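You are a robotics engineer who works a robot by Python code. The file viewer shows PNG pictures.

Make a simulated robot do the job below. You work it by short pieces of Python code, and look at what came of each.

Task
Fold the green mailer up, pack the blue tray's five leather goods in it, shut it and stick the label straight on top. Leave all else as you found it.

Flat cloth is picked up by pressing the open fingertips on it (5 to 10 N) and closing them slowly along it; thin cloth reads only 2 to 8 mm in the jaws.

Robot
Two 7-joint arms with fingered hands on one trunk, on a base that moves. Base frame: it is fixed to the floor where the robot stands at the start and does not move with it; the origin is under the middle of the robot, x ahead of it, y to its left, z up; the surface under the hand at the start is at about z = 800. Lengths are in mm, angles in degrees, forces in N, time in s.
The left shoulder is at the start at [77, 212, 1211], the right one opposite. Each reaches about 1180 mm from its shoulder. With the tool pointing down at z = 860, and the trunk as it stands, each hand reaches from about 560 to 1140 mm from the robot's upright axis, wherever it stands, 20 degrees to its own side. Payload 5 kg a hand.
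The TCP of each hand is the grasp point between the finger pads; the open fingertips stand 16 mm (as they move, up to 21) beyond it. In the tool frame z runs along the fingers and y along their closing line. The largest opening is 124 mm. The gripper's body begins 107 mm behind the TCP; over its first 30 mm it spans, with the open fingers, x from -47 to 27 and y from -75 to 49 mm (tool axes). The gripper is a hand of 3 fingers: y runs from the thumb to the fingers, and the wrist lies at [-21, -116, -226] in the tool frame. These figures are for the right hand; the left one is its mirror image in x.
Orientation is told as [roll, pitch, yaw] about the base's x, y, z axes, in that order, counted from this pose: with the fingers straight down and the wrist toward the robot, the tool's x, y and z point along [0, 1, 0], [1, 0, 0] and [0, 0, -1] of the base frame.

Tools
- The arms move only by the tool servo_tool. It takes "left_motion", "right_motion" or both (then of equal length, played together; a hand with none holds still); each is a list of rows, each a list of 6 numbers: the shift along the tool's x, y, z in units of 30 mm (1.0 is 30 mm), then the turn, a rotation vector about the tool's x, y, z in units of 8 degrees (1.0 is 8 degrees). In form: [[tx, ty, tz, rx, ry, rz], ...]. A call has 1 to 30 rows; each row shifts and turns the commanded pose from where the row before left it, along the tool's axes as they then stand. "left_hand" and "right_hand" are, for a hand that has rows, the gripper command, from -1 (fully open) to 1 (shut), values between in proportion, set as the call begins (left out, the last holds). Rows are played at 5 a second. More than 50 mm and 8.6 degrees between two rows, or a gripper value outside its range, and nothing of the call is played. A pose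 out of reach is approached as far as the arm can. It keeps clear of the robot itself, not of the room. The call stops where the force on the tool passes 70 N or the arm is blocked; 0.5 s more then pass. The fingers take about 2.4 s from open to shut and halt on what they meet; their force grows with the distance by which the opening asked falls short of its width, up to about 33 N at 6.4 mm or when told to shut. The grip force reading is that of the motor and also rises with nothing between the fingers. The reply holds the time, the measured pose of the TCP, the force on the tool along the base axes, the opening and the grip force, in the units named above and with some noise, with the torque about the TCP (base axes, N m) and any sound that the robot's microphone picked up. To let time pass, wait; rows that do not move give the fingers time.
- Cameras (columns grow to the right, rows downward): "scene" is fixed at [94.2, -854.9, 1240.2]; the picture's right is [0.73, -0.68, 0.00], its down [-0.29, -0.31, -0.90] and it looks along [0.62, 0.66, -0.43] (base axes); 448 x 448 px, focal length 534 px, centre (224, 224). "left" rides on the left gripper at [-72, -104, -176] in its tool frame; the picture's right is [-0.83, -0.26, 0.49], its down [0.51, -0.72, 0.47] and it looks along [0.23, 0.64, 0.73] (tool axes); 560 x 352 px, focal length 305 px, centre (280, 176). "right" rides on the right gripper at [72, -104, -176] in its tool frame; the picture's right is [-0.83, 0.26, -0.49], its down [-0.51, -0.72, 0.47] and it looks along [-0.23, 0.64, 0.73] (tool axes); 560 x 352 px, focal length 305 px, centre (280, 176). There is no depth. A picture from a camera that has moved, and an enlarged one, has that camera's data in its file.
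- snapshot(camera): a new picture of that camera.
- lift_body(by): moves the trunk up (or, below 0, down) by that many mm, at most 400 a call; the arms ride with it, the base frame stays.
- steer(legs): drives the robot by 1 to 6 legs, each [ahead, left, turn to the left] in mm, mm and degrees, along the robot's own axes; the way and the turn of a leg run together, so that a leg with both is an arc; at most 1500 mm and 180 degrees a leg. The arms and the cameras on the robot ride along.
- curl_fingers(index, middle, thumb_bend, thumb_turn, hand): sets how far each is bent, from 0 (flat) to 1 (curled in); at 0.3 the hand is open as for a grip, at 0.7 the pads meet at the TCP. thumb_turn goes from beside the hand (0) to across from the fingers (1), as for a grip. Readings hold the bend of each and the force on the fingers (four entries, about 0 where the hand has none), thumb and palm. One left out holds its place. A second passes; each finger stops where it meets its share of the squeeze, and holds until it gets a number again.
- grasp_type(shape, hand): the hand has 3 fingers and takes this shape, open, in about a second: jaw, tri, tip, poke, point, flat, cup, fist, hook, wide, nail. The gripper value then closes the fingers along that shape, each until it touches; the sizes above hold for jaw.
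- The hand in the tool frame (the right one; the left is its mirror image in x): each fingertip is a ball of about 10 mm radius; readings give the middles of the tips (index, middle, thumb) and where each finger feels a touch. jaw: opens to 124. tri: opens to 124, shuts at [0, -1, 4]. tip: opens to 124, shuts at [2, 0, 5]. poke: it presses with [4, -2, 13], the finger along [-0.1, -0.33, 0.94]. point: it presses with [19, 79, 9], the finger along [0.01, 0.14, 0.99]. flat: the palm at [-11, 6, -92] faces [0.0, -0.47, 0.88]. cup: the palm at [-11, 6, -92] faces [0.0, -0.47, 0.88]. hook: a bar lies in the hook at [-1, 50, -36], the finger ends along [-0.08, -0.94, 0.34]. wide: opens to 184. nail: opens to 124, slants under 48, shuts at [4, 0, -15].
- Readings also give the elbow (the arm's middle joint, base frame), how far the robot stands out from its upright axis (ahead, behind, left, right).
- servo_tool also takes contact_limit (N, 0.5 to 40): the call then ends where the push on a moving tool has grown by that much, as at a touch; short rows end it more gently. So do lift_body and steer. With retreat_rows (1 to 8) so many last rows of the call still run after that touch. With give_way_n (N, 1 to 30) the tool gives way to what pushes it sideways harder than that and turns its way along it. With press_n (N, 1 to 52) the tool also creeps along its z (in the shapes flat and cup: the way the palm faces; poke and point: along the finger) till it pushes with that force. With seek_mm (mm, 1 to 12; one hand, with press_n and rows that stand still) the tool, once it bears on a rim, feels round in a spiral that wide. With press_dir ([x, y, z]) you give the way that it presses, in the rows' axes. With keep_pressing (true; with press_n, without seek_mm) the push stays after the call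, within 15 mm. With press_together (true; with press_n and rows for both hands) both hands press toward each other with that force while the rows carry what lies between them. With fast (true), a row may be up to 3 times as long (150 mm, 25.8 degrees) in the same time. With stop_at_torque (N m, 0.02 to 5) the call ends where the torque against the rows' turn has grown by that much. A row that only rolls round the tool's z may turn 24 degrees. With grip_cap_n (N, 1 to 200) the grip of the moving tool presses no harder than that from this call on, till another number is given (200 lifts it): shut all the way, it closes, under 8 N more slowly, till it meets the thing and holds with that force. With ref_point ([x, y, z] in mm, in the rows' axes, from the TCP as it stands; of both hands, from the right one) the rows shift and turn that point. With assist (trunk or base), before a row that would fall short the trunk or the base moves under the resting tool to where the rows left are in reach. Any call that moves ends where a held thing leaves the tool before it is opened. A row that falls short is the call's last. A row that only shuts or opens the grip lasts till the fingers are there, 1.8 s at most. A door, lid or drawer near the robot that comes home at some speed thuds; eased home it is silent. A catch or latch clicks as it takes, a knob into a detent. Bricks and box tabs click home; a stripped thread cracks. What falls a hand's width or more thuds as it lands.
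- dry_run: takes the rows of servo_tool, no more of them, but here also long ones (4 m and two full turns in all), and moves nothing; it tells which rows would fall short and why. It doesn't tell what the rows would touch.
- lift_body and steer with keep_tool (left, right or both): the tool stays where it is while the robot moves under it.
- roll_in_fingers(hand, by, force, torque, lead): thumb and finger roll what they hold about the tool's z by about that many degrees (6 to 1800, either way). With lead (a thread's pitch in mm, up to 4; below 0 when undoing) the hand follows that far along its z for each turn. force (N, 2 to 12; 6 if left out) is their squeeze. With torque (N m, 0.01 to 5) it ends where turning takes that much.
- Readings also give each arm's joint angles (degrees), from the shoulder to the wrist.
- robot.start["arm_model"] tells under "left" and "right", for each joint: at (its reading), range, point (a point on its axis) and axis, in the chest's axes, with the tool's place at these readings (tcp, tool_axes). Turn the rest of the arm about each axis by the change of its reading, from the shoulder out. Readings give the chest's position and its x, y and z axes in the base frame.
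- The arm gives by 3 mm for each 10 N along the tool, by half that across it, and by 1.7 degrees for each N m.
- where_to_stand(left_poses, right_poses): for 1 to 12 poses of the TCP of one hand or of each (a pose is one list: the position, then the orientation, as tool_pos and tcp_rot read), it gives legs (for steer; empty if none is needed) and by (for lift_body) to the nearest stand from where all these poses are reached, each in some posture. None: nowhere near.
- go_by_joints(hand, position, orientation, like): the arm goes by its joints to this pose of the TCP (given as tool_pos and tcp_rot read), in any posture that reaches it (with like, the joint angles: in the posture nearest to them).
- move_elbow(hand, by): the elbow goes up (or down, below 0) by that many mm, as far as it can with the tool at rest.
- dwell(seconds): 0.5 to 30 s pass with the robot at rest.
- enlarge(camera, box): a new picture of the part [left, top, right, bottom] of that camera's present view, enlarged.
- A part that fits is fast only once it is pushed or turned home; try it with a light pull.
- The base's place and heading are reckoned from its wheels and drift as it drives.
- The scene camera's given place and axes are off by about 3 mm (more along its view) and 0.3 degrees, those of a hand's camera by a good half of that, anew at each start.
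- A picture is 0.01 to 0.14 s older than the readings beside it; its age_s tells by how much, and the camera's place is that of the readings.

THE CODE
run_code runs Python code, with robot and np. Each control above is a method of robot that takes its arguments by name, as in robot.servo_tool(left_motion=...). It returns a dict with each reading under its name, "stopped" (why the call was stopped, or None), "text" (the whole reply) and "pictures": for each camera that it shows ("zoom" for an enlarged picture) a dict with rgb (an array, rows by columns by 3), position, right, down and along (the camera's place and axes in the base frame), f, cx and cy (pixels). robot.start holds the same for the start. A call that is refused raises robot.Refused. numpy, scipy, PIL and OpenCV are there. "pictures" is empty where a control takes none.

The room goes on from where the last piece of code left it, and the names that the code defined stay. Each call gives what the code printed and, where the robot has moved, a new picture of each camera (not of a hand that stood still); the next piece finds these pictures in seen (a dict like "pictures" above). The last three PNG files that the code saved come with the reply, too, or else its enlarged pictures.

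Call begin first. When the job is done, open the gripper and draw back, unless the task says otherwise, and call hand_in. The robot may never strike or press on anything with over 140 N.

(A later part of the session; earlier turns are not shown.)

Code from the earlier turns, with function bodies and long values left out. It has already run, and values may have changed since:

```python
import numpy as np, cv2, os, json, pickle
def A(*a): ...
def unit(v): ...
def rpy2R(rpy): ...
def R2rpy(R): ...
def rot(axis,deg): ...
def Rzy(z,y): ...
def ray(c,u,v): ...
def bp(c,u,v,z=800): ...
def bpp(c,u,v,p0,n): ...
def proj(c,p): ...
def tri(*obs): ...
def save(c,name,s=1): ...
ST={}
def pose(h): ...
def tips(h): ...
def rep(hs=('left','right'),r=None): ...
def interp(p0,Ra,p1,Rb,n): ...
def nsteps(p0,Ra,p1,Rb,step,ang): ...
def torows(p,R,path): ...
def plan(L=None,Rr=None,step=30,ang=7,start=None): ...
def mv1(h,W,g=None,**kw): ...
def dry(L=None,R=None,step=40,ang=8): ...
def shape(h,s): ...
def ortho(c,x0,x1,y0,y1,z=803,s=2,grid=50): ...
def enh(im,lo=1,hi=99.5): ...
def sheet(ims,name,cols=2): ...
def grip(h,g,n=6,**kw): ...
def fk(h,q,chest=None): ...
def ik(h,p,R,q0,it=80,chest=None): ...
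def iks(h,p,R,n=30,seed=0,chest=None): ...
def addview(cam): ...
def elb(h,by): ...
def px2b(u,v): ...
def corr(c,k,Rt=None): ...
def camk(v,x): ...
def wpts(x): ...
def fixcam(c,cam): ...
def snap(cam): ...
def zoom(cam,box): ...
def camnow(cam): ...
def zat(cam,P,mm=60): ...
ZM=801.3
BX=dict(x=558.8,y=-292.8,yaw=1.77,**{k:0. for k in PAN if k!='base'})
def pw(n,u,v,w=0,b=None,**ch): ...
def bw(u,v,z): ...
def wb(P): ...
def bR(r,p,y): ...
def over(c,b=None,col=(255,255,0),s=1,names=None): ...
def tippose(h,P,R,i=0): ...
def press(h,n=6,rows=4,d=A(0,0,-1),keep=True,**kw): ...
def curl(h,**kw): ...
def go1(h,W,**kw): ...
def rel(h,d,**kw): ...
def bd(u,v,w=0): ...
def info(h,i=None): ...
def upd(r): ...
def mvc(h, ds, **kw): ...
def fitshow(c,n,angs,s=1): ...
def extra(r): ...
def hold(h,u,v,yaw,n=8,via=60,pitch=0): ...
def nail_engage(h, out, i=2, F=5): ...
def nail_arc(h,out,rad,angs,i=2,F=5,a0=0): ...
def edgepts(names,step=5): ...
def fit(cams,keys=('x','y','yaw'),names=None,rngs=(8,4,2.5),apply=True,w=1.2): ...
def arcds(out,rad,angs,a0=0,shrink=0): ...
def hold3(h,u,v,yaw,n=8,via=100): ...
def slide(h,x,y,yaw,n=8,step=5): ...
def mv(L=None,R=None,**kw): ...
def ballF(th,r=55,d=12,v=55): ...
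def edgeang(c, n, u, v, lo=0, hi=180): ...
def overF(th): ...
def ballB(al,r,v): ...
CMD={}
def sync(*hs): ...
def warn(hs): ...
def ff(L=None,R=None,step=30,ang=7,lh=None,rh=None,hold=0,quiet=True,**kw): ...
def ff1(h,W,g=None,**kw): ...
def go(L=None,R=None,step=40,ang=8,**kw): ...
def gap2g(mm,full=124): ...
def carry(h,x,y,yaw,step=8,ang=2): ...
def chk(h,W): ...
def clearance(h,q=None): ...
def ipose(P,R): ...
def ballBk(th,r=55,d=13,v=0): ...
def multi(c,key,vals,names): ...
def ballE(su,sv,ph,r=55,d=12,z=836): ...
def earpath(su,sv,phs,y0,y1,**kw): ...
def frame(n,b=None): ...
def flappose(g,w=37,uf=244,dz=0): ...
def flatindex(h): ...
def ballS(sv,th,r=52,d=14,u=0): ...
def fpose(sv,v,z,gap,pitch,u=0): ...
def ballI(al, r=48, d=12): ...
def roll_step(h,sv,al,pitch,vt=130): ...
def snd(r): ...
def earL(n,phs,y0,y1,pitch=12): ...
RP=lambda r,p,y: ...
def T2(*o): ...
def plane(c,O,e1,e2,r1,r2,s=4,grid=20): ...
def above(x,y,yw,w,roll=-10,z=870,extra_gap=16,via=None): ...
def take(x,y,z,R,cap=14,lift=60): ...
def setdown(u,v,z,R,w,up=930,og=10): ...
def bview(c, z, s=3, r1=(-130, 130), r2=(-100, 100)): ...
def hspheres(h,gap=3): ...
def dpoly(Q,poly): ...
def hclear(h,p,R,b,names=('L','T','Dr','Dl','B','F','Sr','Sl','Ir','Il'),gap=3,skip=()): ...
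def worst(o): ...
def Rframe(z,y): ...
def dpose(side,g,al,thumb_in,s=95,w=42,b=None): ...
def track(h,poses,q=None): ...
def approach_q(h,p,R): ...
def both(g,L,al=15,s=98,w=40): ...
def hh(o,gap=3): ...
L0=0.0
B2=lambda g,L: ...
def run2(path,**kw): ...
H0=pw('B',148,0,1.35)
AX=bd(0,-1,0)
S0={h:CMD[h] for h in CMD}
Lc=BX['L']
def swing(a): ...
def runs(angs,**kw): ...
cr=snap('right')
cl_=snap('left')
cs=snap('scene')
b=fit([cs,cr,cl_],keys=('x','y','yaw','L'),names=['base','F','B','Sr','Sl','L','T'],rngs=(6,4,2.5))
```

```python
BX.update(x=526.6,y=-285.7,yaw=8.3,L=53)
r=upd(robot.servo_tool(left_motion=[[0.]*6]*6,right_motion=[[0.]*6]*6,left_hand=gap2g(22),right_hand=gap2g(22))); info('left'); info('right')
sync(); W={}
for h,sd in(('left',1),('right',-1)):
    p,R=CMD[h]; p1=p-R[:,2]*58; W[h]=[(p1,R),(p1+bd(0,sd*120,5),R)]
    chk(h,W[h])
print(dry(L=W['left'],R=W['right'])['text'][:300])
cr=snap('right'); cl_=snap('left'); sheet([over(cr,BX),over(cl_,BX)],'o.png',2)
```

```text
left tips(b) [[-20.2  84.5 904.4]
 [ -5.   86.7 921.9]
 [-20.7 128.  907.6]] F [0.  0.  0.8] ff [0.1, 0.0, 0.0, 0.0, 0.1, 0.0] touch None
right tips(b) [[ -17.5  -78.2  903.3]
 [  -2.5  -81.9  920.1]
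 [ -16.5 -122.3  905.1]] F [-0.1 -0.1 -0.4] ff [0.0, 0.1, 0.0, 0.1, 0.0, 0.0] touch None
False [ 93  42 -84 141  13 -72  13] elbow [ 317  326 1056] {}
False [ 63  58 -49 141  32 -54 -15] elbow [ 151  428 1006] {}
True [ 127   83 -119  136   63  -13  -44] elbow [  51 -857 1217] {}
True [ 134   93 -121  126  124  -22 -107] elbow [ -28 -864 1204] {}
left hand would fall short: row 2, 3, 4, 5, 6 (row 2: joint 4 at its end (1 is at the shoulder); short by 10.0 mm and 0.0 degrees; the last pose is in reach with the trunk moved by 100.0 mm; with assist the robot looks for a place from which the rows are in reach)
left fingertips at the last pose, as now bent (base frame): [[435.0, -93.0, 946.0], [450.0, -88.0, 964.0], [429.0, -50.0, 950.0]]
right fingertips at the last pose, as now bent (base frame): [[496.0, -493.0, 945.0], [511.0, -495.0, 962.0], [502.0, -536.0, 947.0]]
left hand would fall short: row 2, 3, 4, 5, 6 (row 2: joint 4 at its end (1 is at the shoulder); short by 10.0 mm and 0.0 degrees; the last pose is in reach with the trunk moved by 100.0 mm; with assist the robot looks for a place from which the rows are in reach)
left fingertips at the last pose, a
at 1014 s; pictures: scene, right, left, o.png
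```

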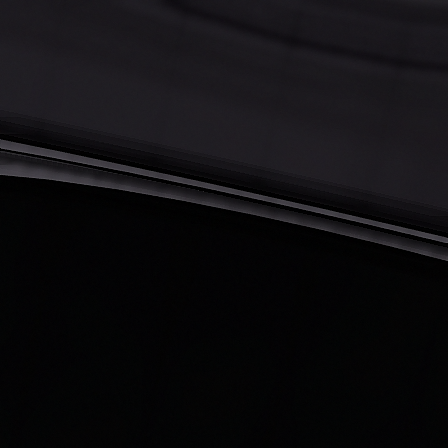

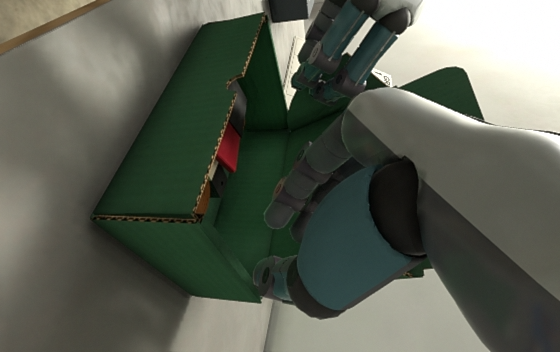

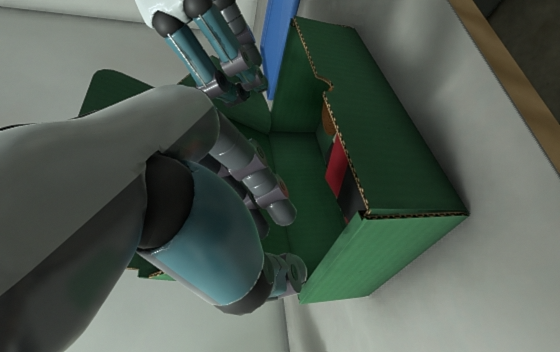

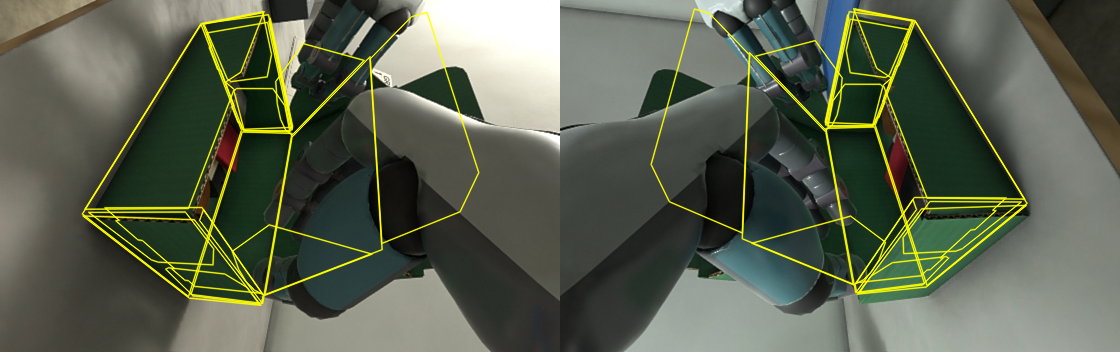

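```python
sync(); W={}
for h,sd in(('left',1),('right',-1)):
    p,R=CMD[h]; W[h]=[(p+A(0,0,35),rot(AX,-12)@R),(p+bd(-5,sd*120,70),rot(AX,-35)@R)]
    chk(h,W[h])
ff(L=W['left'],R=W['right'],step=20,ang=5,hold=2)
elb('right',150)
cr=snap('right'); cl_=snap('left'); cs=snap('scene'); save(cs,'s.png',2)
```

```text
True [ 126   43 -113  137   25  -54   36] elbow [ 346  336 1257] {}
True [ 147   58 -125  133   77  -34    3] elbow [ 229  427 1334] {}
True [ 140   73 -127  127   92  -19  -57] elbow [ 125 -836 1261] {}
True [ 144   74 -122  110  127  -52  -77] elbow [ 118 -837 1273] {}
elbow [125.0, -824.6, 1330.0] [163.1, 68.3, -145.9, 109.6, 137.6, -46.0, -83.8]
at 1019 s; pictures: scene, right, left, s.png
```

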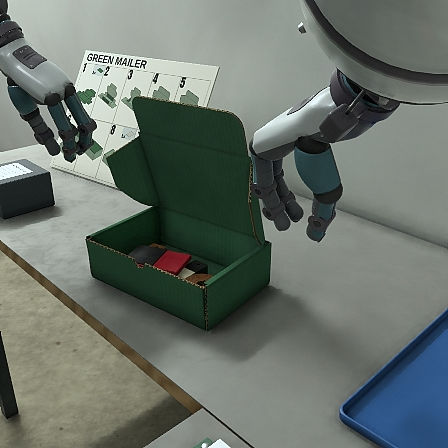

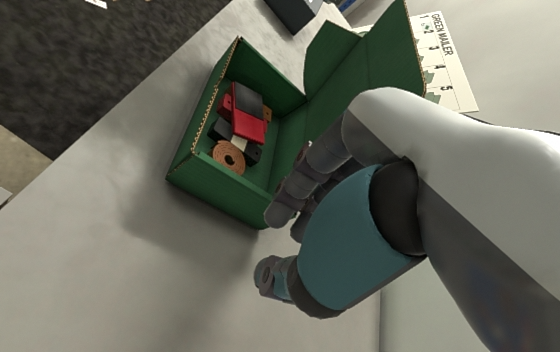

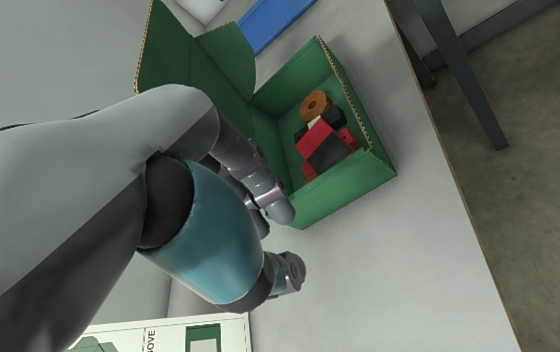

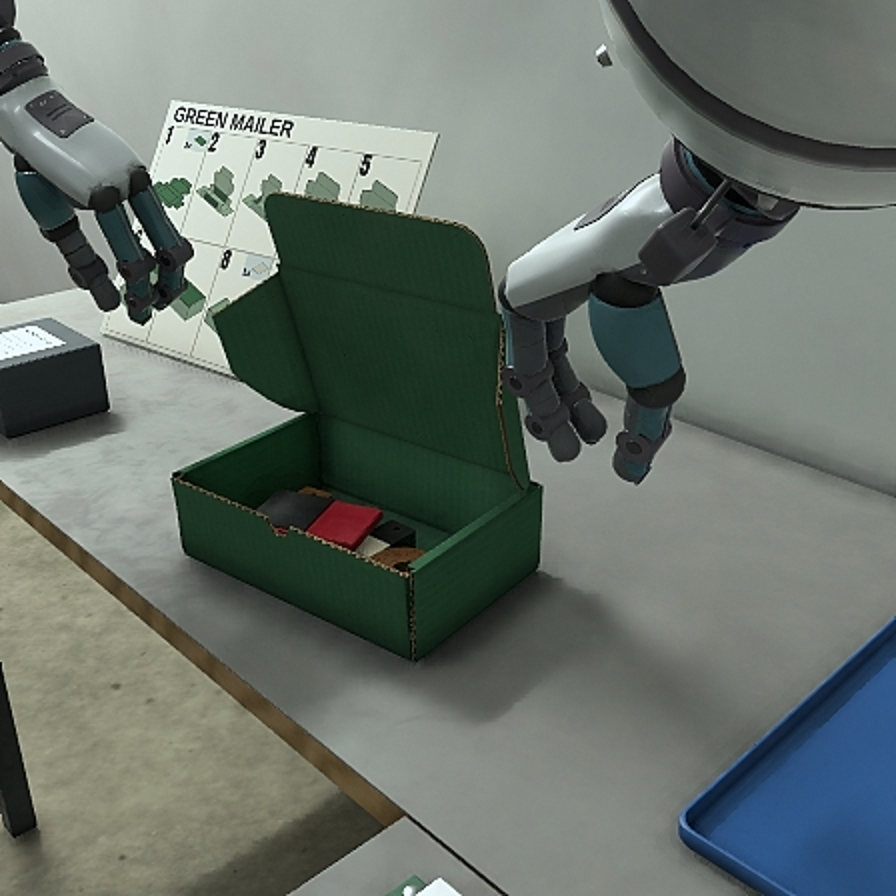

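```python
BX.update(x=529,y=-282,yaw=8.0,L=24,Dl=58,Dr=58)
b=fit([cs,cr,cl_],keys=('x','y','yaw','L','Dl','Dr'),rngs=(10,6,4,2.5))
b=fit([cs,cr,cl_],keys=('x','y','yaw','L','Dl','Dr','B','F','T'),rngs=(3,2.5),apply=False)
sheet([over(cr,b),over(cl_,b),over(cs,b),zat('scene',bw(70,-105,880),30),zat('right',bw(70,105,880),30),zat('left',bw(70,-105,880),30)],'o.png',3)
```

```text
fit {'x': 531.5, 'y': -277.3, 'yaw': 9.2, 'L': 23.6, 'Dl': 60.1, 'Dr': 64.6} n [59, 77, 128] med 0.24
fit {'x': 531.7, 'y': -277.3, 'yaw': 9.3, 'L': 24.0, 'Dl': 61.3, 'Dr': 64.0, 'B': 84.6, 'F': 84.8, 'T': 0.7} n [62, 86, 130] med 0.21
Traceback (most recent call last):
  File "code157", line 4, in <module>
    sheet([over(cr,b),over(cl_,b),over(cs,b),zat('scene',bw(70,-105,880),30),zat('right',bw(70,105,880),30),zat('left',bw(70,-105,880),30)],'o.png',3)
                                             ~~~^^^^^^^^^^^^^^^^^^^^^^^^^^^^
KeyError: 'scene'
at 1019 s; pictures: none, as the robot has not moved
```

```python
def tpose(T,L,al,thumb_in,v=0,t=42,side=-1,lag=0):
    b=dict(BX,L=L,T=T); Rn,tt=frame('T',b); P=Rn@A(296+t,v,0)+tt
    Rn2,_=frame('T',dict(b,T=T-lag)); e=Rn2@A(1,0,0); sd=Rn2@A(0,side,0); nn=Rn2@A(0,0,1); a=np.radians(al)
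    return P,Rframe(-(np.cos(a)*e+np.sin(a)*sd),-nn if thumb_in else nn),b
for dx in (0,100):
 for h,side in(('right',-1),):
  for th in (True,False):
    for al in (0,25,45,60):
        Ts=[0,15,30,45,60,75,90,100]; Ps=[tpose(T,10,al,th,v=side*al*0.9,side=side) for T in Ts]
        sh=A(dx,0,0)
        tr=track(h,[(p+sh,R) for p,R,_ in Ps],approach_q(h,Ps[0][0]+sh,Ps[0][1]))
        print(dx,h,'in ' if th else 'out',al,''.join('o' if t[0] else '-' for t in tr),[worst(hclear(h,p,R,b,skip=('T',)))[1] for p,R,b in Ps],np.round(tr[0][1]).astype(int),np.round(tr[4][1]).astype(int),np.round(tr[-1][1]).astype(int))
```

```text
0 right in  0 oooooooo [27, 27, 28, 28, 28, 29, 9, -33] [ 160   39 -130  122   65  -50   84] [ 132   45 -136  139  -35  -93  121] [ 108   39 -129  115  -82 -112  120]
0 right in  25 oooooooo [21, 21, 22, 22, 22, 23, 5, -26] [ 163   49 -140  120   71  -23   81] [ 106   68 -106  132  -60  -48  139] [  93   56 -106  111 -105  -81  150]
0 right in  45 oooooooo [18, 18, 18, 19, 19, 19, 16, -12] [ 160   55 -144  116  134   -6   23] [ 130   65 -133  121   90   50    5] [ 113   53 -128  102   68   88   -9]
0 right in  60 oooooooo [16, 17, 17, 17, 18, 18, 12, 1] [ 138   66 -121  112  161  -13   -6] [ 41  46 -17 111 159 -30 -76] [  43   24   -6   94  157  -68 -108]
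0 right out 0 oooooooo [27, 27, 28, 28, 28, 28, 27, 25] [ 147   21 -124   82  140  -98 -142] [ 165   31 -138  131   75  -47  -90] [ 142   32 -141  140    3  -80  -52]
0 right out 25 oooooooo [24, 24, 25, 25, 25, 25, 24, 22] [ 142   32 -118   82  147  -96 -158] [ 155   54 -129  128   88  -41 -137] [ 124   64 -119  138   -3  -42  -95]
0 right out 45 oooo--oo [22, 23, 23, 23, 23, 23, 22, 20] [ 132   39 -107   79  151  -99 -169] [  77   59  -38  121   93  -76 -169] [ 122   72 -113  130   32  -14 -143]
0 right out 60 oo-----o [22, 22, 23, 23, 22, 10, 3, 0] [ 112   42  -80   75  147 -107 -169] [  57   30   -1  116   89 -112 -169] [ 150   65 -144  122   -7    9 -105]
100 right in  0 oooooooo [27, 27, 28, 28, 28, 29, 9, -33] [ 159   31 -136  107   72  -40   76] [ 132   43 -132  126  -32  -82  125] [ 114   33 -133  103  -70 -112  132]
100 right in  25 oooooooo [21, 21, 22, 22, 22, 23, 5, -26] [ 160   38 -144  104   97  -14   59] [ 91  62 -82 119 -59 -35 138] [  80   49  -81   97 -113  -69  162]
100 right in  45 oooooooo [18, 18, 18, 19, 19, 19, 16, -12] [ 151   48 -136  100  161  -12   -3] [ 48  35 -15 107 122 -22 -54] [  48    6    7   87  138  -66 -107]
100 right in  60 oooooooo [16, 17, 17, 17, 18, 18, 12, 1] [ 128   57 -111   96  161  -20   -6] [ 56  42 -26  96 161 -34 -78] [  56   23  -13   77  160  -72 -111]
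100 right out 0 oooooooo [27, 27, 28, 28, 28, 28, 27, 25] [ 141   12 -124   59  138 -107 -153] [ 161   28 -139  116   83  -43 -103] [ 141   34 -137  127    5  -68  -56]
100 right out 25 oooooooo [24, 24, 25, 25, 25, 25, 24, 22] [ 136   22 -118   57  147 -106 -167] [ 150   48 -127  113   99  -39 -150] [ 121   59 -112  124    5  -34 -100]
100 right out 45 -oo----o [22, 23, 23, 23, 23, 23, 22, 20] [ 121   29  -90   55  140 -112 -169] [  79   51  -37  108   87  -80 -169] [ 125   63 -114  116   53   -9 -159]
100 right out 60 ------oo [22, 22, 23, 23, 22, 10, 3, 0] [ 111   33  -74   57  140 -112 -169] [  56   37   -5  104   89 -102 -169] [ 139   59 -131  107  -10   16 -100]
at 1019 s; pictures: none, as the robot has not moved
```

```python
def holdpose(h,down=35,vv=92,z=838,b=None):
    sd=1 if h=='left' else -1; a=np.radians(down)
    return bw(2,sd*vv,z),Rframe(bd(0,-sd*np.cos(a),-np.sin(a)),bd(1,0,0))
def trace(h,poses,dx,q=None,names=None):
    sh=A(dx,0,0); out=[]; 
    q=np.array(ST[h+'_joint angles']) if q is None else q; p0,Ra=pose(h); p0=p0.copy()
    for k,(p,R) in enumerate(poses):
        allok=True
        for pp,RR in interp(p0,Ra,p+sh,R,nsteps(p0,Ra,p+sh,R,30,8)): q,ok=ik(h,pp,RR,q); allok&=bool(ok)
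        p0,Ra=p+sh,R; out.append(f"{names[k] if names else k}:{'' if allok else 'X'}{np.round(q).astype(int).tolist()}")
    return out
Bx=dict(BX)
for dx in (80,130):
  for h,side in(('left',1),('right',-1)):
    fl=[both(g,L,al=4,s=104,w=38)[0][h] for g,L in((60,24),(60,10),(97,10),(97,35),(97,60))]
    p,R=fl[-1]; wd=[(p-R[:,2]*55,R),(p-R[:,2]*55+bd(0,side*110,10),R)]
    tk=[tpose(T,L,15,False,v=side*30,side=side)[:2] for T,L in((0,60),(0,85),(0,40),(50,38),(97,38),(62,55))]
    print(dx,h); print('  ',trace(h,fl+wd+tk,dx,names=['f60','up','f97','L35','L60','w1','w2','t60','t85','t40','T50','T97','T62']))
    print('  ',trace(h,fl+wd+[holdpose(h)],dx)[-1])
```

```text
80 left
   ['f60:[135, 39, -113, 106, 111, -43, -61]', 'up:[130, 36, -107, 92, 128, -56, -71]', 'f97:[144, 34, -125, 105, 108, -27, -17]', 'L35:[139, 38, -123, 123, 33, -36, 36]', 'L60:[122, 38, -121, 130, -7, -61, 41]', 'w1:[123, 38, -120, 137, -5, -67, 40]', 'w2:X[98, 61, -94, 141, -2, -52, 16]', 't60:X[128, 24, -100, 120, 74, -74, -81]', 't85:[123, 15, -115, 128, 36, -86, -59]', 't40:[130, 25, -95, 103, 103, -75, -102]', 'T50:[134, 18, -113, 126, 45, -79, -65]', 'T97:[126, 1, -138, 117, 1, -111, -51]', 'T62:[125, 5, -130, 125, 12, -104, -52]']
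   7:X[62, 44, -55, 116, 24, -39, 99]
80 right
   ['f60:[145, 46, -131, 92, 143, -57, -117]', 'up:[141, 37, -130, 77, 151, -74, -115]', 'f97:[149, 43, -137, 92, 153, -44, -85]', 'L35:[151, 56, -141, 112, 139, -15, -93]', 'L60:[127, 69, -125, 120, 121, 6, -107]', 'w1:[141, 73, -138, 128, 129, 7, -114]', 'w2:[103, 85, -93, 119, 146, -13, -136]', 't60:[128, 58, -101, 129, 82, -66, -128]', 't85:[111, 65, -107, 140, 28, -55, -107]', 't40:[134, 47, -101, 108, 110, -80, -140]', 'T50:[125, 62, -107, 136, 41, -54, -112]', 'T97:[91, 59, -101, 126, -50, -56, -76]', 'T62:[97, 64, -104, 136, -24, -54, -88]']
   7:[107, 62, -106, 97, 161, -17, -22]
130 left
   ['f60:[132, 37, -110, 97, 115, -46, -67]', 'up:[128, 33, -105, 83, 130, -60, -75]', 'f97:[140, 33, -121, 96, 113, -31, -25]', 'L35:[138, 36, -124, 116, 38, -32, 31]', 'L60:[120, 39, -118, 124, -5, -54, 38]', 'w1:[122, 39, -117, 131, -3, -61, 37]', 'w2:[125, 55, -121, 137, -7, -51, 35]', 't60:[164, 2, -141, 114, 102, -27, -87]', 't85:[154, -9, -143, 123, 42, -53, -29]', 't40:[152, 15, -127, 95, 131, -54, -121]', 'T50:[163, -4, -143, 120, 49, -45, -39]', 'T97:[131, -3, -144, 111, 7, -104, -43]', 'T62:[133, 1, -136, 120, 17, -95, -45]']
   7:[87, 47, -83, 109, 16, -30, 123]
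130 right
   ['f60:[141, 42, -129, 83, 146, -60, -120]', 'up:[137, 32, -128, 65, 153, -79, -119]', 'f97:[144, 39, -134, 82, 155, -48, -88]', 'L35:[145, 53, -135, 104, 144, -19, -98]', 'L60:[116, 67, -111, 114, 132, 1, -118]', 'w1:[130, 71, -124, 121, 134, 3, -119]', 'w2:[103, 80, -91, 113, 145, -15, -134]', 't60:[132, 54, -106, 121, 85, -62, -133]', 't85:[117, 61, -111, 134, 32, -50, -108]', 't40:[137, 43, -107, 100, 113, -78, -146]', 'T50:[130, 58, -112, 129, 44, -48, -112]', 'T97:[94, 56, -101, 120, -48, -53, -73]', 'T62:[101, 61, -105, 131, -21, -50, -87]']
   7:[106, 57, -104, 89, 161, -21, -21]
at 1019 s; pictures: none, as the robot has not moved
```

```python
sync(); ff(L=(CMD['left'][0]+A(0,0,40),CMD['left'][1]),R=(CMD['right'][0]+A(0,0,40),CMD['right'][1]),lh=gap2g(30),rh=gap2g(30),hold=1)
r=upd(robot.steer(legs=[[-110,0,0]])); print(r['stopped'],[l for l in r['text'].split('\n') if 'heading' in l or 'chest pos' in l]); rep()
AL,SS,WW=4,102,40
def B3(gl,gr,L):
    b=dict(BX,L=L,Dl=gl,Dr=gr)
    return {h:dpose(sd,g,AL,False,s=SS,w=WW,b=b)[:2] for h,sd,g in(('left',1,gl),('right',-1,gr))},b
o,b=B3(BX['Dl'],BX['Dr'],BX['L'])
pre={h:(o[h][0]-o[h][1][:,2]*62,o[h][1]) for h in o}
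Wp={h:[(pre[h][0]+bd(-25,sd*70,15),pre[h][1]),pre[h]] for h,sd in(('left',1),('right',-1))}
for h in Wp:
    chk(h,Wp[h]); print([worst(hclear(h,*w,b,gap=30)) for w in Wp[h]+[o[h]]])
```

```text
None ['robot x, y, heading: [-216.0, -172.5, -0.1]', 'chest position: [-154.8, -172.6, 1220.5]']
left p [ 362.4  -61.3 1019.7] rpy [ 13.8  -1.2 -73.4] F [ 0.6 -0.3 -0.8] gap 29.6 ff [0.0, 0.0, 0.0, 0.1, 0.1, 0.0]
right p [ 429.4 -504.6 1020.4] rpy [-13.9  -1.9  90.9] F [-0.5  0.  -0.5] gap 28.3 ff [0.0, 0.0, 0.0, 0.0, 0.0, 0.0]
True [ 141   48 -111  111  116  -50  -64] elbow [ 191  370 1328] {}
True [ 139   39 -110  104  116  -48  -62] elbow [ 241  311 1329] {}
[('Dl', 58, 'f'), ('Dl', 25, 'f'), ('Dl', 13, 'f')]
True [ 150   54 -128   91  142  -66 -114] elbow [ 130 -758 1346] {}
True [ 148   48 -127   92  143  -60 -111] elbow [ 169 -724 1353] {}
[('Dr', 59, 'f'), ('T', 25, 'f'), ('Dr', 13, 'f')]
at 1022 s; pictures: scene, right, left
```

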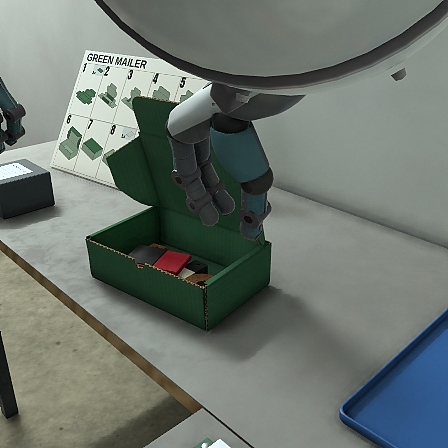

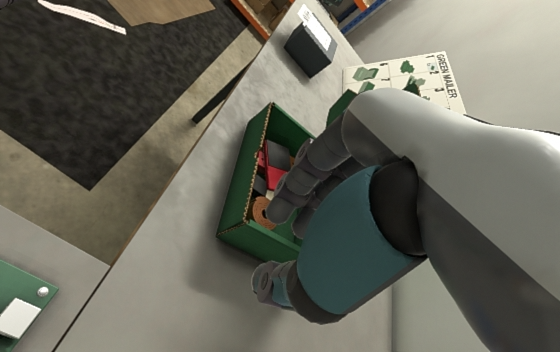

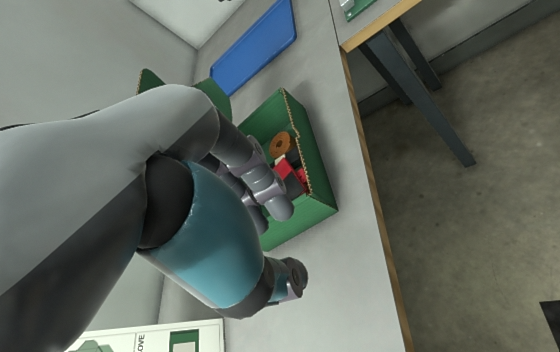

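```python
go(L=Wp['left'],R=Wp['right'],step=30,ang=6)
cr=snap('right'); cl_=snap('left'); cs=snap('scene')
b=fit([cr,cl_],keys=('x','y','yaw','L','Dl','Dr'),rngs=(5,4,2.5),apply=False)
b2=fit([cs],keys=('x','y','yaw','L'),rngs=(5,4,2.5),apply=False)
sheet([over(cr,b),over(cl_,b),over(cs,b)],'o.png',3)
```

```text
left p [ 504.6 -151.8 1018.4] rpy [  20.5    8.9 -109.6] F [0.  1.  1.1] gap 29.6 ff [0.0, 0.0, 0.1, 0.0, 0.0, 0.1]
right p [ 544.2 -406.6 1017.2] rpy [-21.3   8.1 123.7] F [ 0.6 -0.9 -0.1] gap 28.3 ff [0.1, 0.0, 0.0, 0.0, 0.0, 0.0]
fit {'x': 531.9, 'y': -274.7, 'yaw': 9.3, 'L': 25.5, 'Dl': 94.4, 'Dr': 57.4} n [45, 100] med 0.2
fit {'x': 530.6, 'y': -280.0, 'yaw': 9.1, 'L': 23.6} n [29] med 0.06
at 1025 s; pictures: scene, right, left, o.png
```

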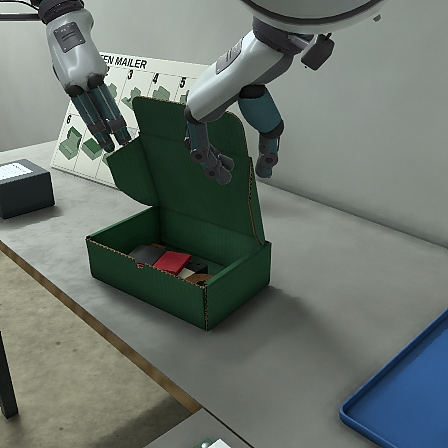

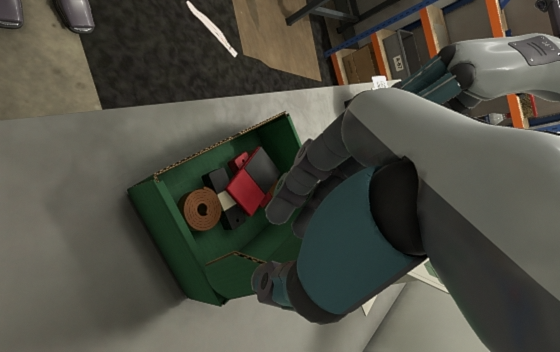

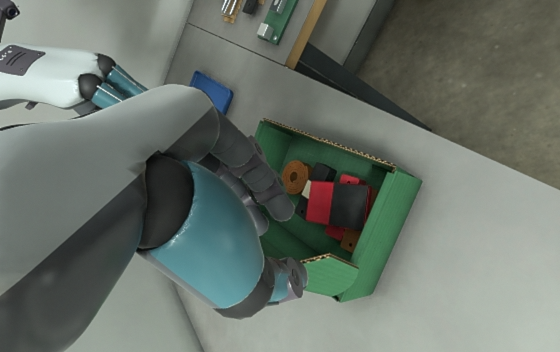

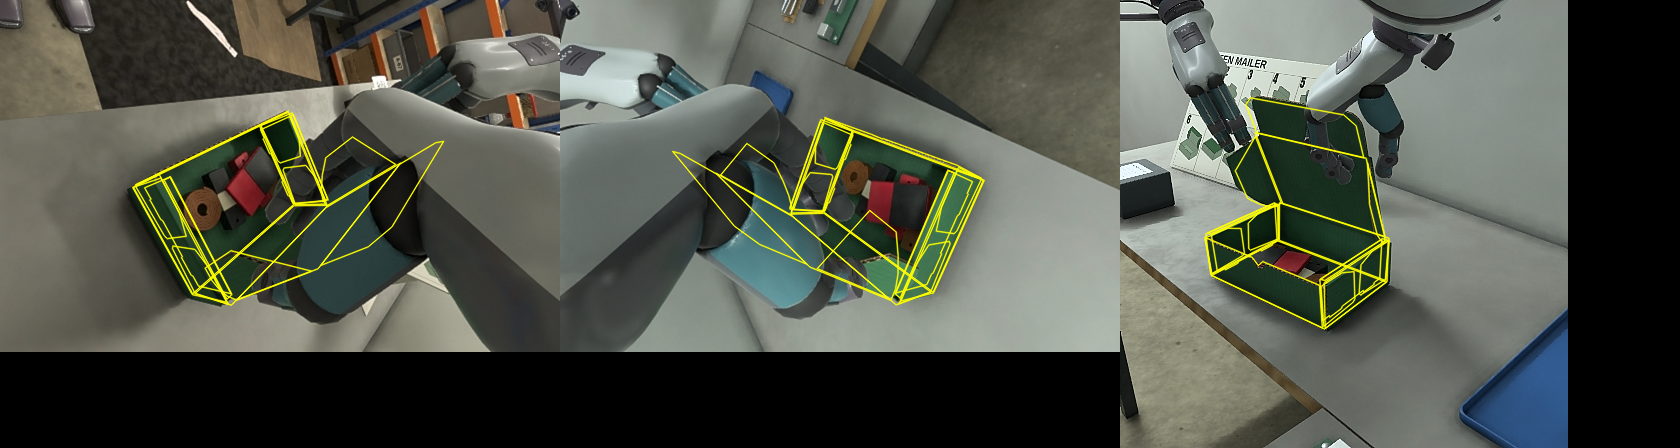

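```python
def big(c,b,box,s=3,names=None):
    im=over(c,b,s=s,names=names); return np.array(im)[box[1]*s:box[3]*s,box[0]*s:box[2]*s]
NM=['base','F','B','Sr','Sl','Mr','Ml','Dl','Dr','L']
br=fit([cr],keys=('x','y','yaw'),names=['base','F','B','Sr','Sl'],rngs=(6,4,2.5),apply=False)
bl=fit([cl_],keys=('x','y','yaw'),names=['base','F','B','Sr','Sl'],rngs=(6,4,2.5),apply=False)
sheet([big(cr,BX,(110,95,340,320),names=NM),big(cl_,BX,(220,95,450,320),names=NM),big(cs,BX,(70,115,300,340),names=NM)],'o.png',2)
```

```text
fit {'x': 533.7, 'y': -281.9, 'yaw': 9.1} n [59] med 0.09
fit {'x': 531.3, 'y': -274.8, 'yaw': 9.4} n [78] med 0.12
at 1025 s; pictures: o.png
```

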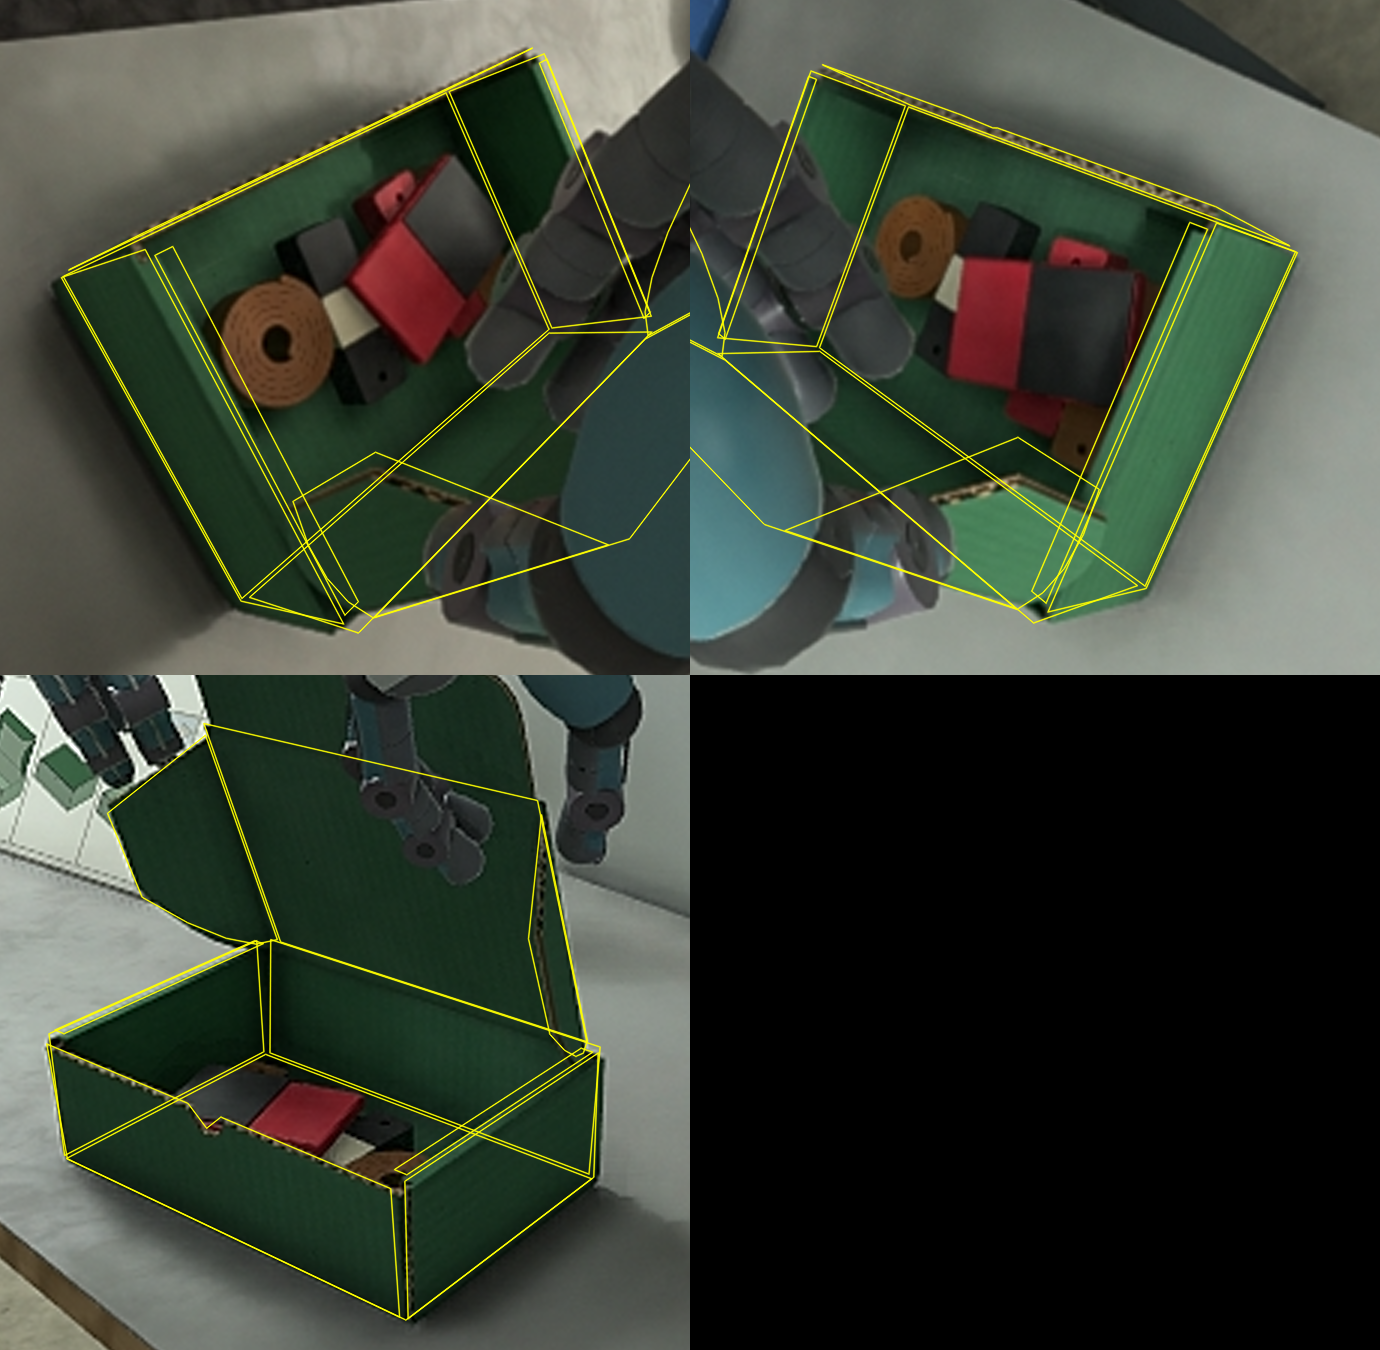

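```python
BX.update(x=532.3,y=-278.5,yaw=9.25,L=23.6,Dl=57,Dr=61,F=85.5)
o,b=B3(57,61,23.6); go(L=o['left'],R=o['right'],step=12)
r=upd(robot.servo_tool(left_motion=[[0.]*6]*8,right_motion=[[0.]*6]*8,left_hand=1.,right_hand=1.,grip_cap_n=28)); info('left'); info('right')
def run3(path,**kw):
    O=[B3(*a)[0] for a in path]; return ff(L=[o['left'] for o in O],R=[o['right'] for o in O],**kw)
run3([(57,61,20),(58,61,16),(60,62,12)]+[(g,g,12) for g in range(65,98,4)],step=10,ang=4,hold=3); rep()
cr=snap('right'); cl_=snap('left'); cs=snap('scene')
BX.update(Dl=92,Dr=92,L=13)
br=fit([cr],keys=('x','y','yaw','L'),names=['base','F','B','Sr','Sl','L','T'],rngs=(6,4,2.5),apply=False)
bl=fit([cl_],keys=('x','y','yaw','L'),names=['base','F','B','Sr','Sl','L','T'],rngs=(6,4,2.5),apply=False)
sheet([over(cr,br),over(cl_,bl),over(cs,BX)],'o.png',3)
```

```text
left p [ 530.7 -146.3  959.7] rpy [  19.9   10.2 -112.5] F [ 0.1 -0.8 -0.1] gap 29.6 ff [0.1, 0.1, 0.1, 0.1, 0.0, 0.1]
right p [ 569.8 -402.3  957.8] rpy [-20.4   9.1 127.3] F [ 0.5  0.3 -0.1] gap 28.3 ff [0.1, 0.1, 0.0, 0.0, 0.0, 0.0]
left tips(b) [[ 11.5 130.7 951.3]
 [ 29.8 114.6 958.3]
 [ 25.9 139.6 958.9]] F [ 0.4 -1.   0.5] ff [15.9, 11.0, 0.0, 0.1, 25.5, 0.1] touch [[-9.5, -0.4, 3.9], [15.4, 1.5, 4.5], [-0.6, -1.5, 2.3]]
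right tips(b) [[   9.9 -125.3  950.9]
 [  28.4 -112.   960. ]
 [  24.  -135.9  958.9]] F [-1.2  1.7 -0.4] ff [18.1, 9.1, 0.0, 0.0, 26.0, 0.0] touch [[7.7, 0.4, 4.5], [-15.9, 0.3, 5.0], [-0.1, -3.0, 3.6]]
left p [ 546.  -171.5  972. ] rpy [ 11.1  -0.9 -73.7] F [0.4 0.2 1.2] gap 0.2 ff [14.8, 10.4, 0.0, 0.0, 24.2, 0.0]
right p [ 579.7 -374.3  972.6] rpy [-11.4  -1.2  92.6] F [ 0.2  0.8 -0.2] gap 0.0 ff [17.5, 10.7, 0.0, 0.1, 27.4, 0.0]
fit {'x': 528.0, 'y': -283.1, 'yaw': 9.8, 'L': 13.8} n [103] med 0.26
fit {'x': 526.3, 'y': -271.8, 'yaw': 8.9, 'L': 13.8} n [101] med 0.13
at 1037 s; pictures: scene, right, left, o.png
```

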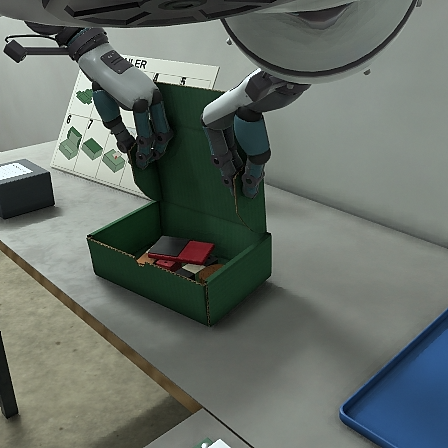

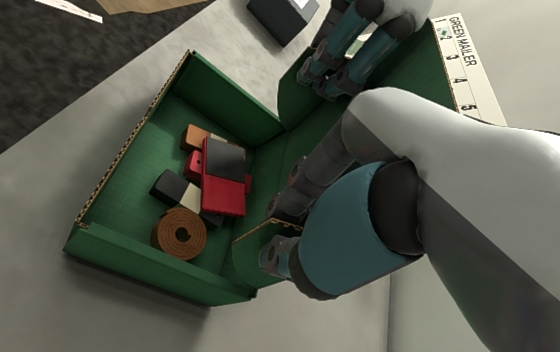

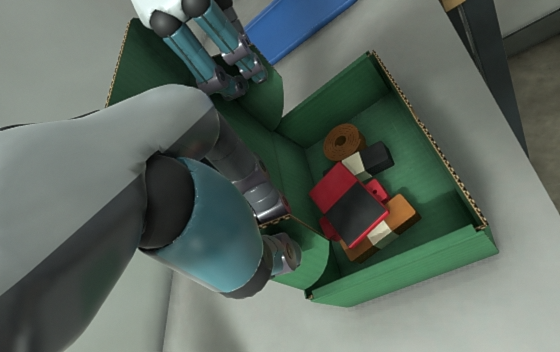

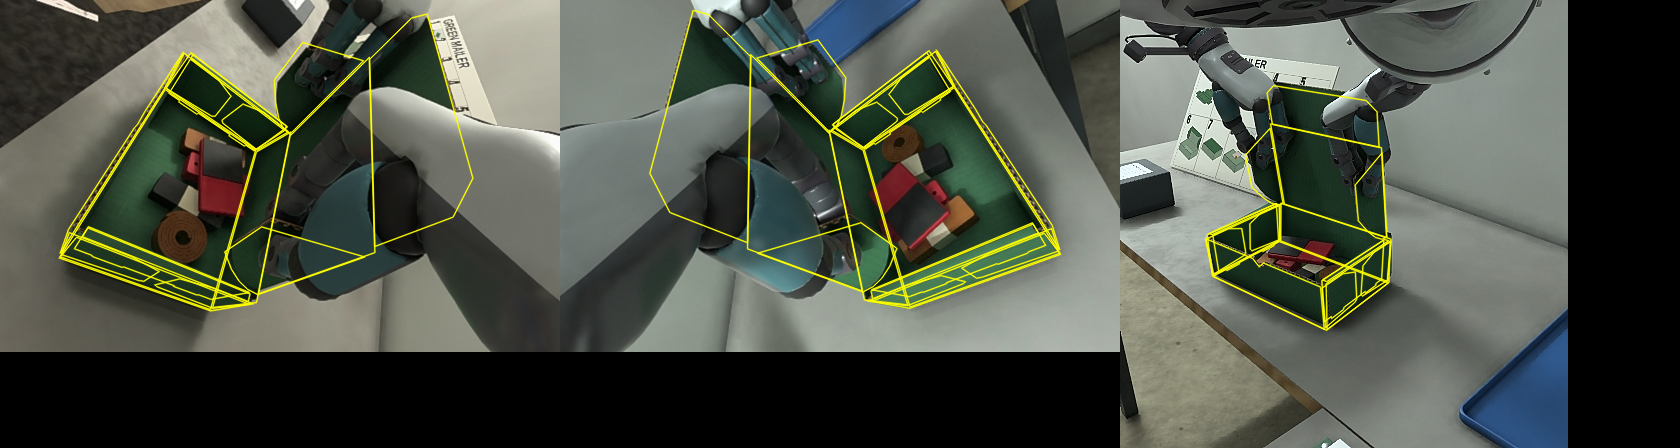

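```python
z1=zoom('scene',[70,190,290,350]); a1=snap('right'); l1=snap('left')
r=upd(robot.dwell(seconds=1.5)); print([l for l in r['text'].split('\n') if 'sound' in l or 'mean' in l or 'moment' in l])
z2=zoom('scene',[70,190,290,350]); a2=snap('right'); l2=snap('left')
BX['z']=BX.get('z',ZM)
b=fit([a2,l2],keys=('x','y','z','yaw','L'),names=['base','F','B','Sr','Sl','L','T'],rngs=(8,6,4,2.5),apply=False); print(ZM)
sheet([z1,z2,a1,a2,l1,l2],'o.png',2)
```

```text
['left_mean force: [0.11, -1.14, -0.64]', 'left_moment: [-0.04, 0.07, -0.18]', 'right_mean force: [-0.35, 1.23, -1.59]', 'right_moment: [0.04, -0.01, 0.08]']
fit {'x': 528.4, 'y': -281.2, 'z': 796.2, 'yaw': 9.1, 'L': 7.9} n [78, 90] med 0.33
801.3
at 1039 s; pictures: scene, o.png
```

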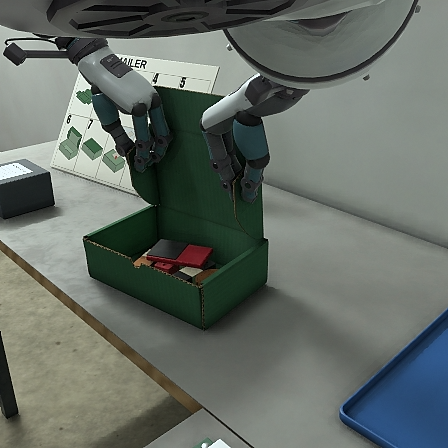

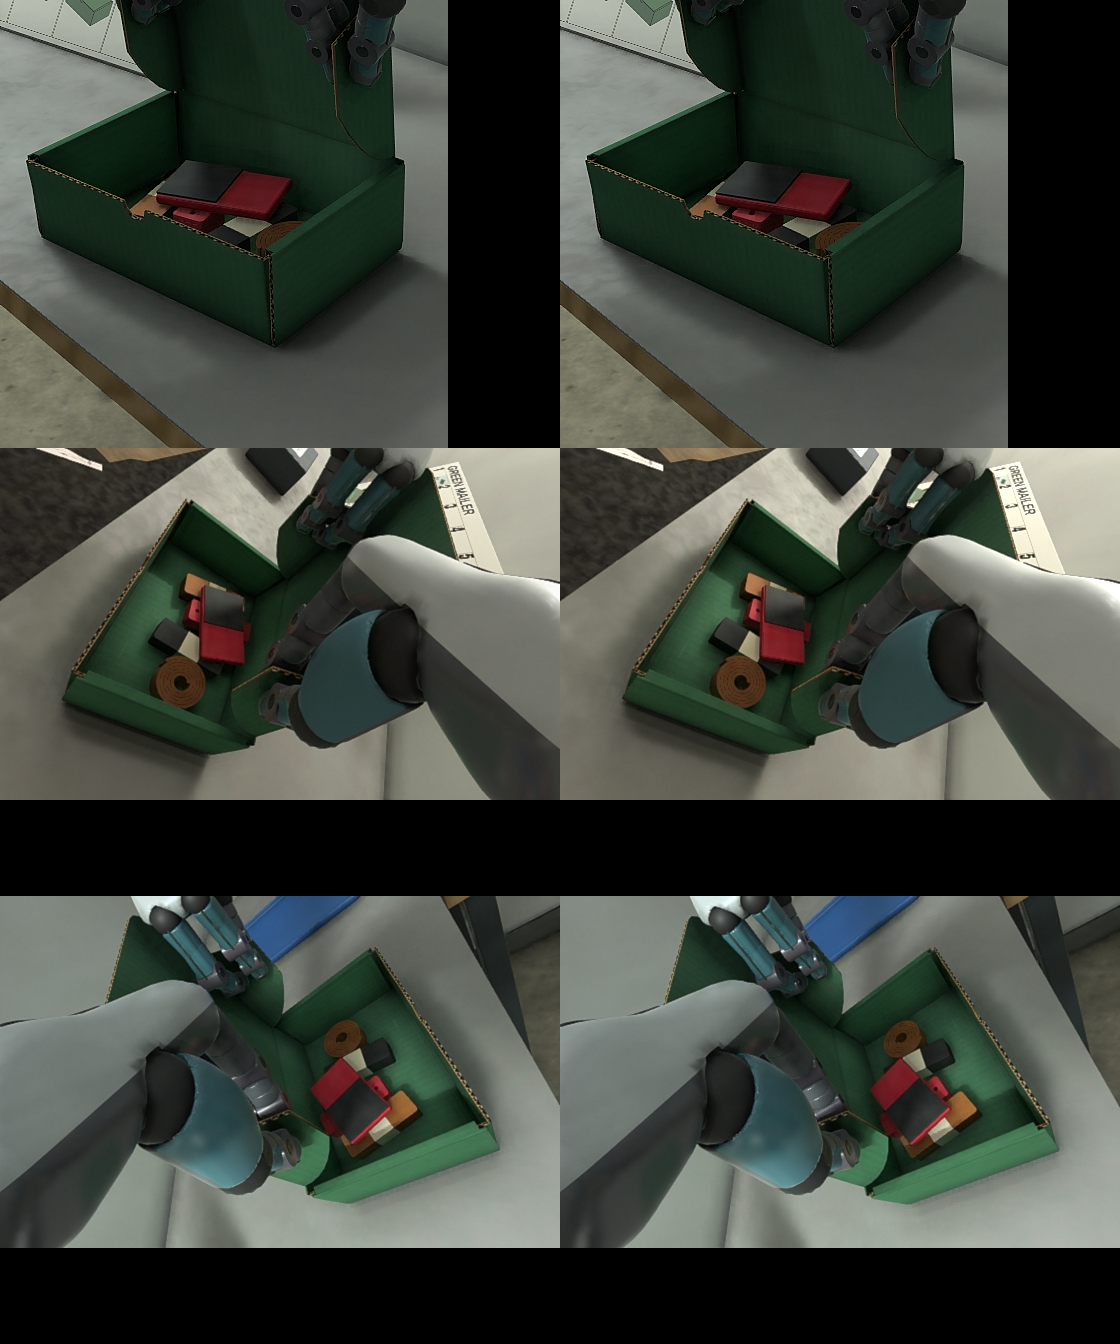

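```python
def mf(): 
    upd(robot.dwell(seconds=0.8)); return A(*ST['left_mean force']),A(*ST['right_mean force'])
for k in range(4):
    ff(L=(CMD['left'][0]+A(0,0,-1.5),CMD['left'][1]),R=(CMD['right'][0]+A(0,0,-1.5),CMD['right'][1]),hold=1)
    fl,fr=mf(); print(k,fl,fr,pose('left')[0],pose('right')[0])
    if fl[2]+fr[2]>-0.5: break
cr=snap('right'); cl_=snap('left'); cs=snap('scene')
zr=zoom('right',[130,100,290,270]); zl=zoom('left',[290,110,450,280]); zs=zoom('scene',[120,215,240,305])
sheet([zr,zl,zs],'o.png',3)
for c_ in (cr,cl_,cs): fit([c_],keys=('x','y','yaw'),names=['base','F','B','Sr','Sl'],rngs=(8,6,4,2.5),apply=False)
```

```text
0 [ 0.3 -1.1 -1.6] [ 0.2  1.4 -0.8] [ 544.5 -170.7  969.1] [ 577.9 -373.9  966.7]
1 [-0.3 -1.7  0.6] [-0.9  1.6  0.6] [ 544.1 -171.   968.5] [ 578.1 -374.2  966.2]
fit {'x': 525.9, 'y': -277.5, 'yaw': 10.1} n [61] med 0.16
fit {'x': 526.9, 'y': -273.4, 'yaw': 9.6} n [93] med 0.09
fit {'x': 530.9, 'y': -277.0, 'yaw': 11.2} n [6] med 0.01
at 1042 s; pictures: scene, o.png
```

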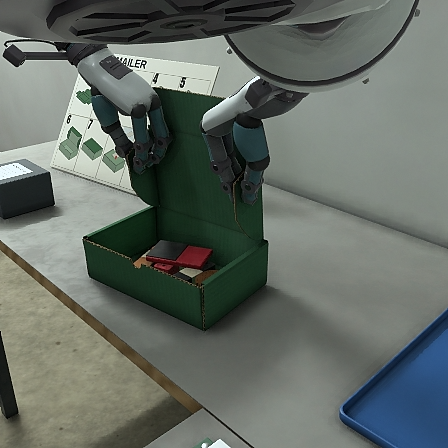

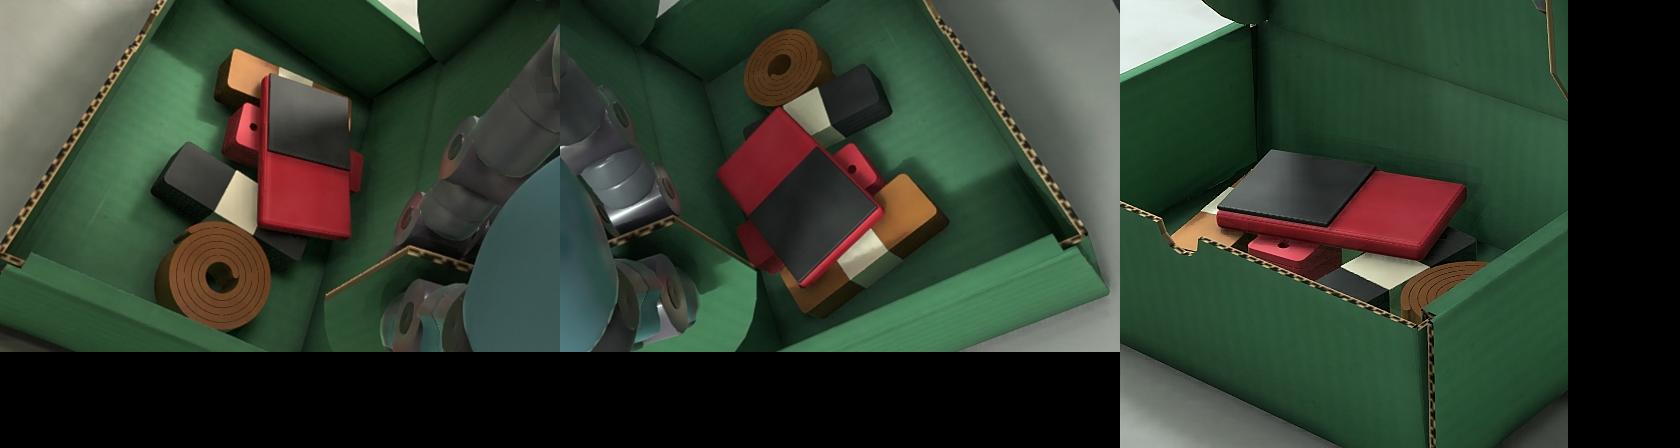

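```python
BX.update(x=526.5,y=-275.5,yaw=9.9,L=13.5); BX.pop('z',None)
for nm,a,b_,c_ in [('w black front',(270,73),(316,203),(99,203)),('w red front',(262,228),(219,110),(302,243)),('w red back',(350,235),(158,172),(345,184)),('w black back',(347,90),(240,280),(152,150)),('red hole',(253,127),(293,167),(165,244))]:
    P,e=tri((zr,*a),(zl,*b_),(zs,*c_)); print(nm,wb(P),e)
sheet([bview(cr,824,s=3),bview(cl_,824,s=3)],'o.png',2)
```

```text
w black front [-10.   50.9 834.9] [1.5, 1.0, 0.7]
w red front [ 21.  -35.8 828.5] [2.7, 1.2, 2.3]
w red back [ 71.1 -17.6 830.9] [1.1, 0.4, 1.0]
w black back [ 40.   70.1 835.8] [3.6, 1.5, 3.0]
red hole [ -3.6  19.9 822.4] [1.2, 0.7, 0.8]
at 1042 s; pictures: o.png
```

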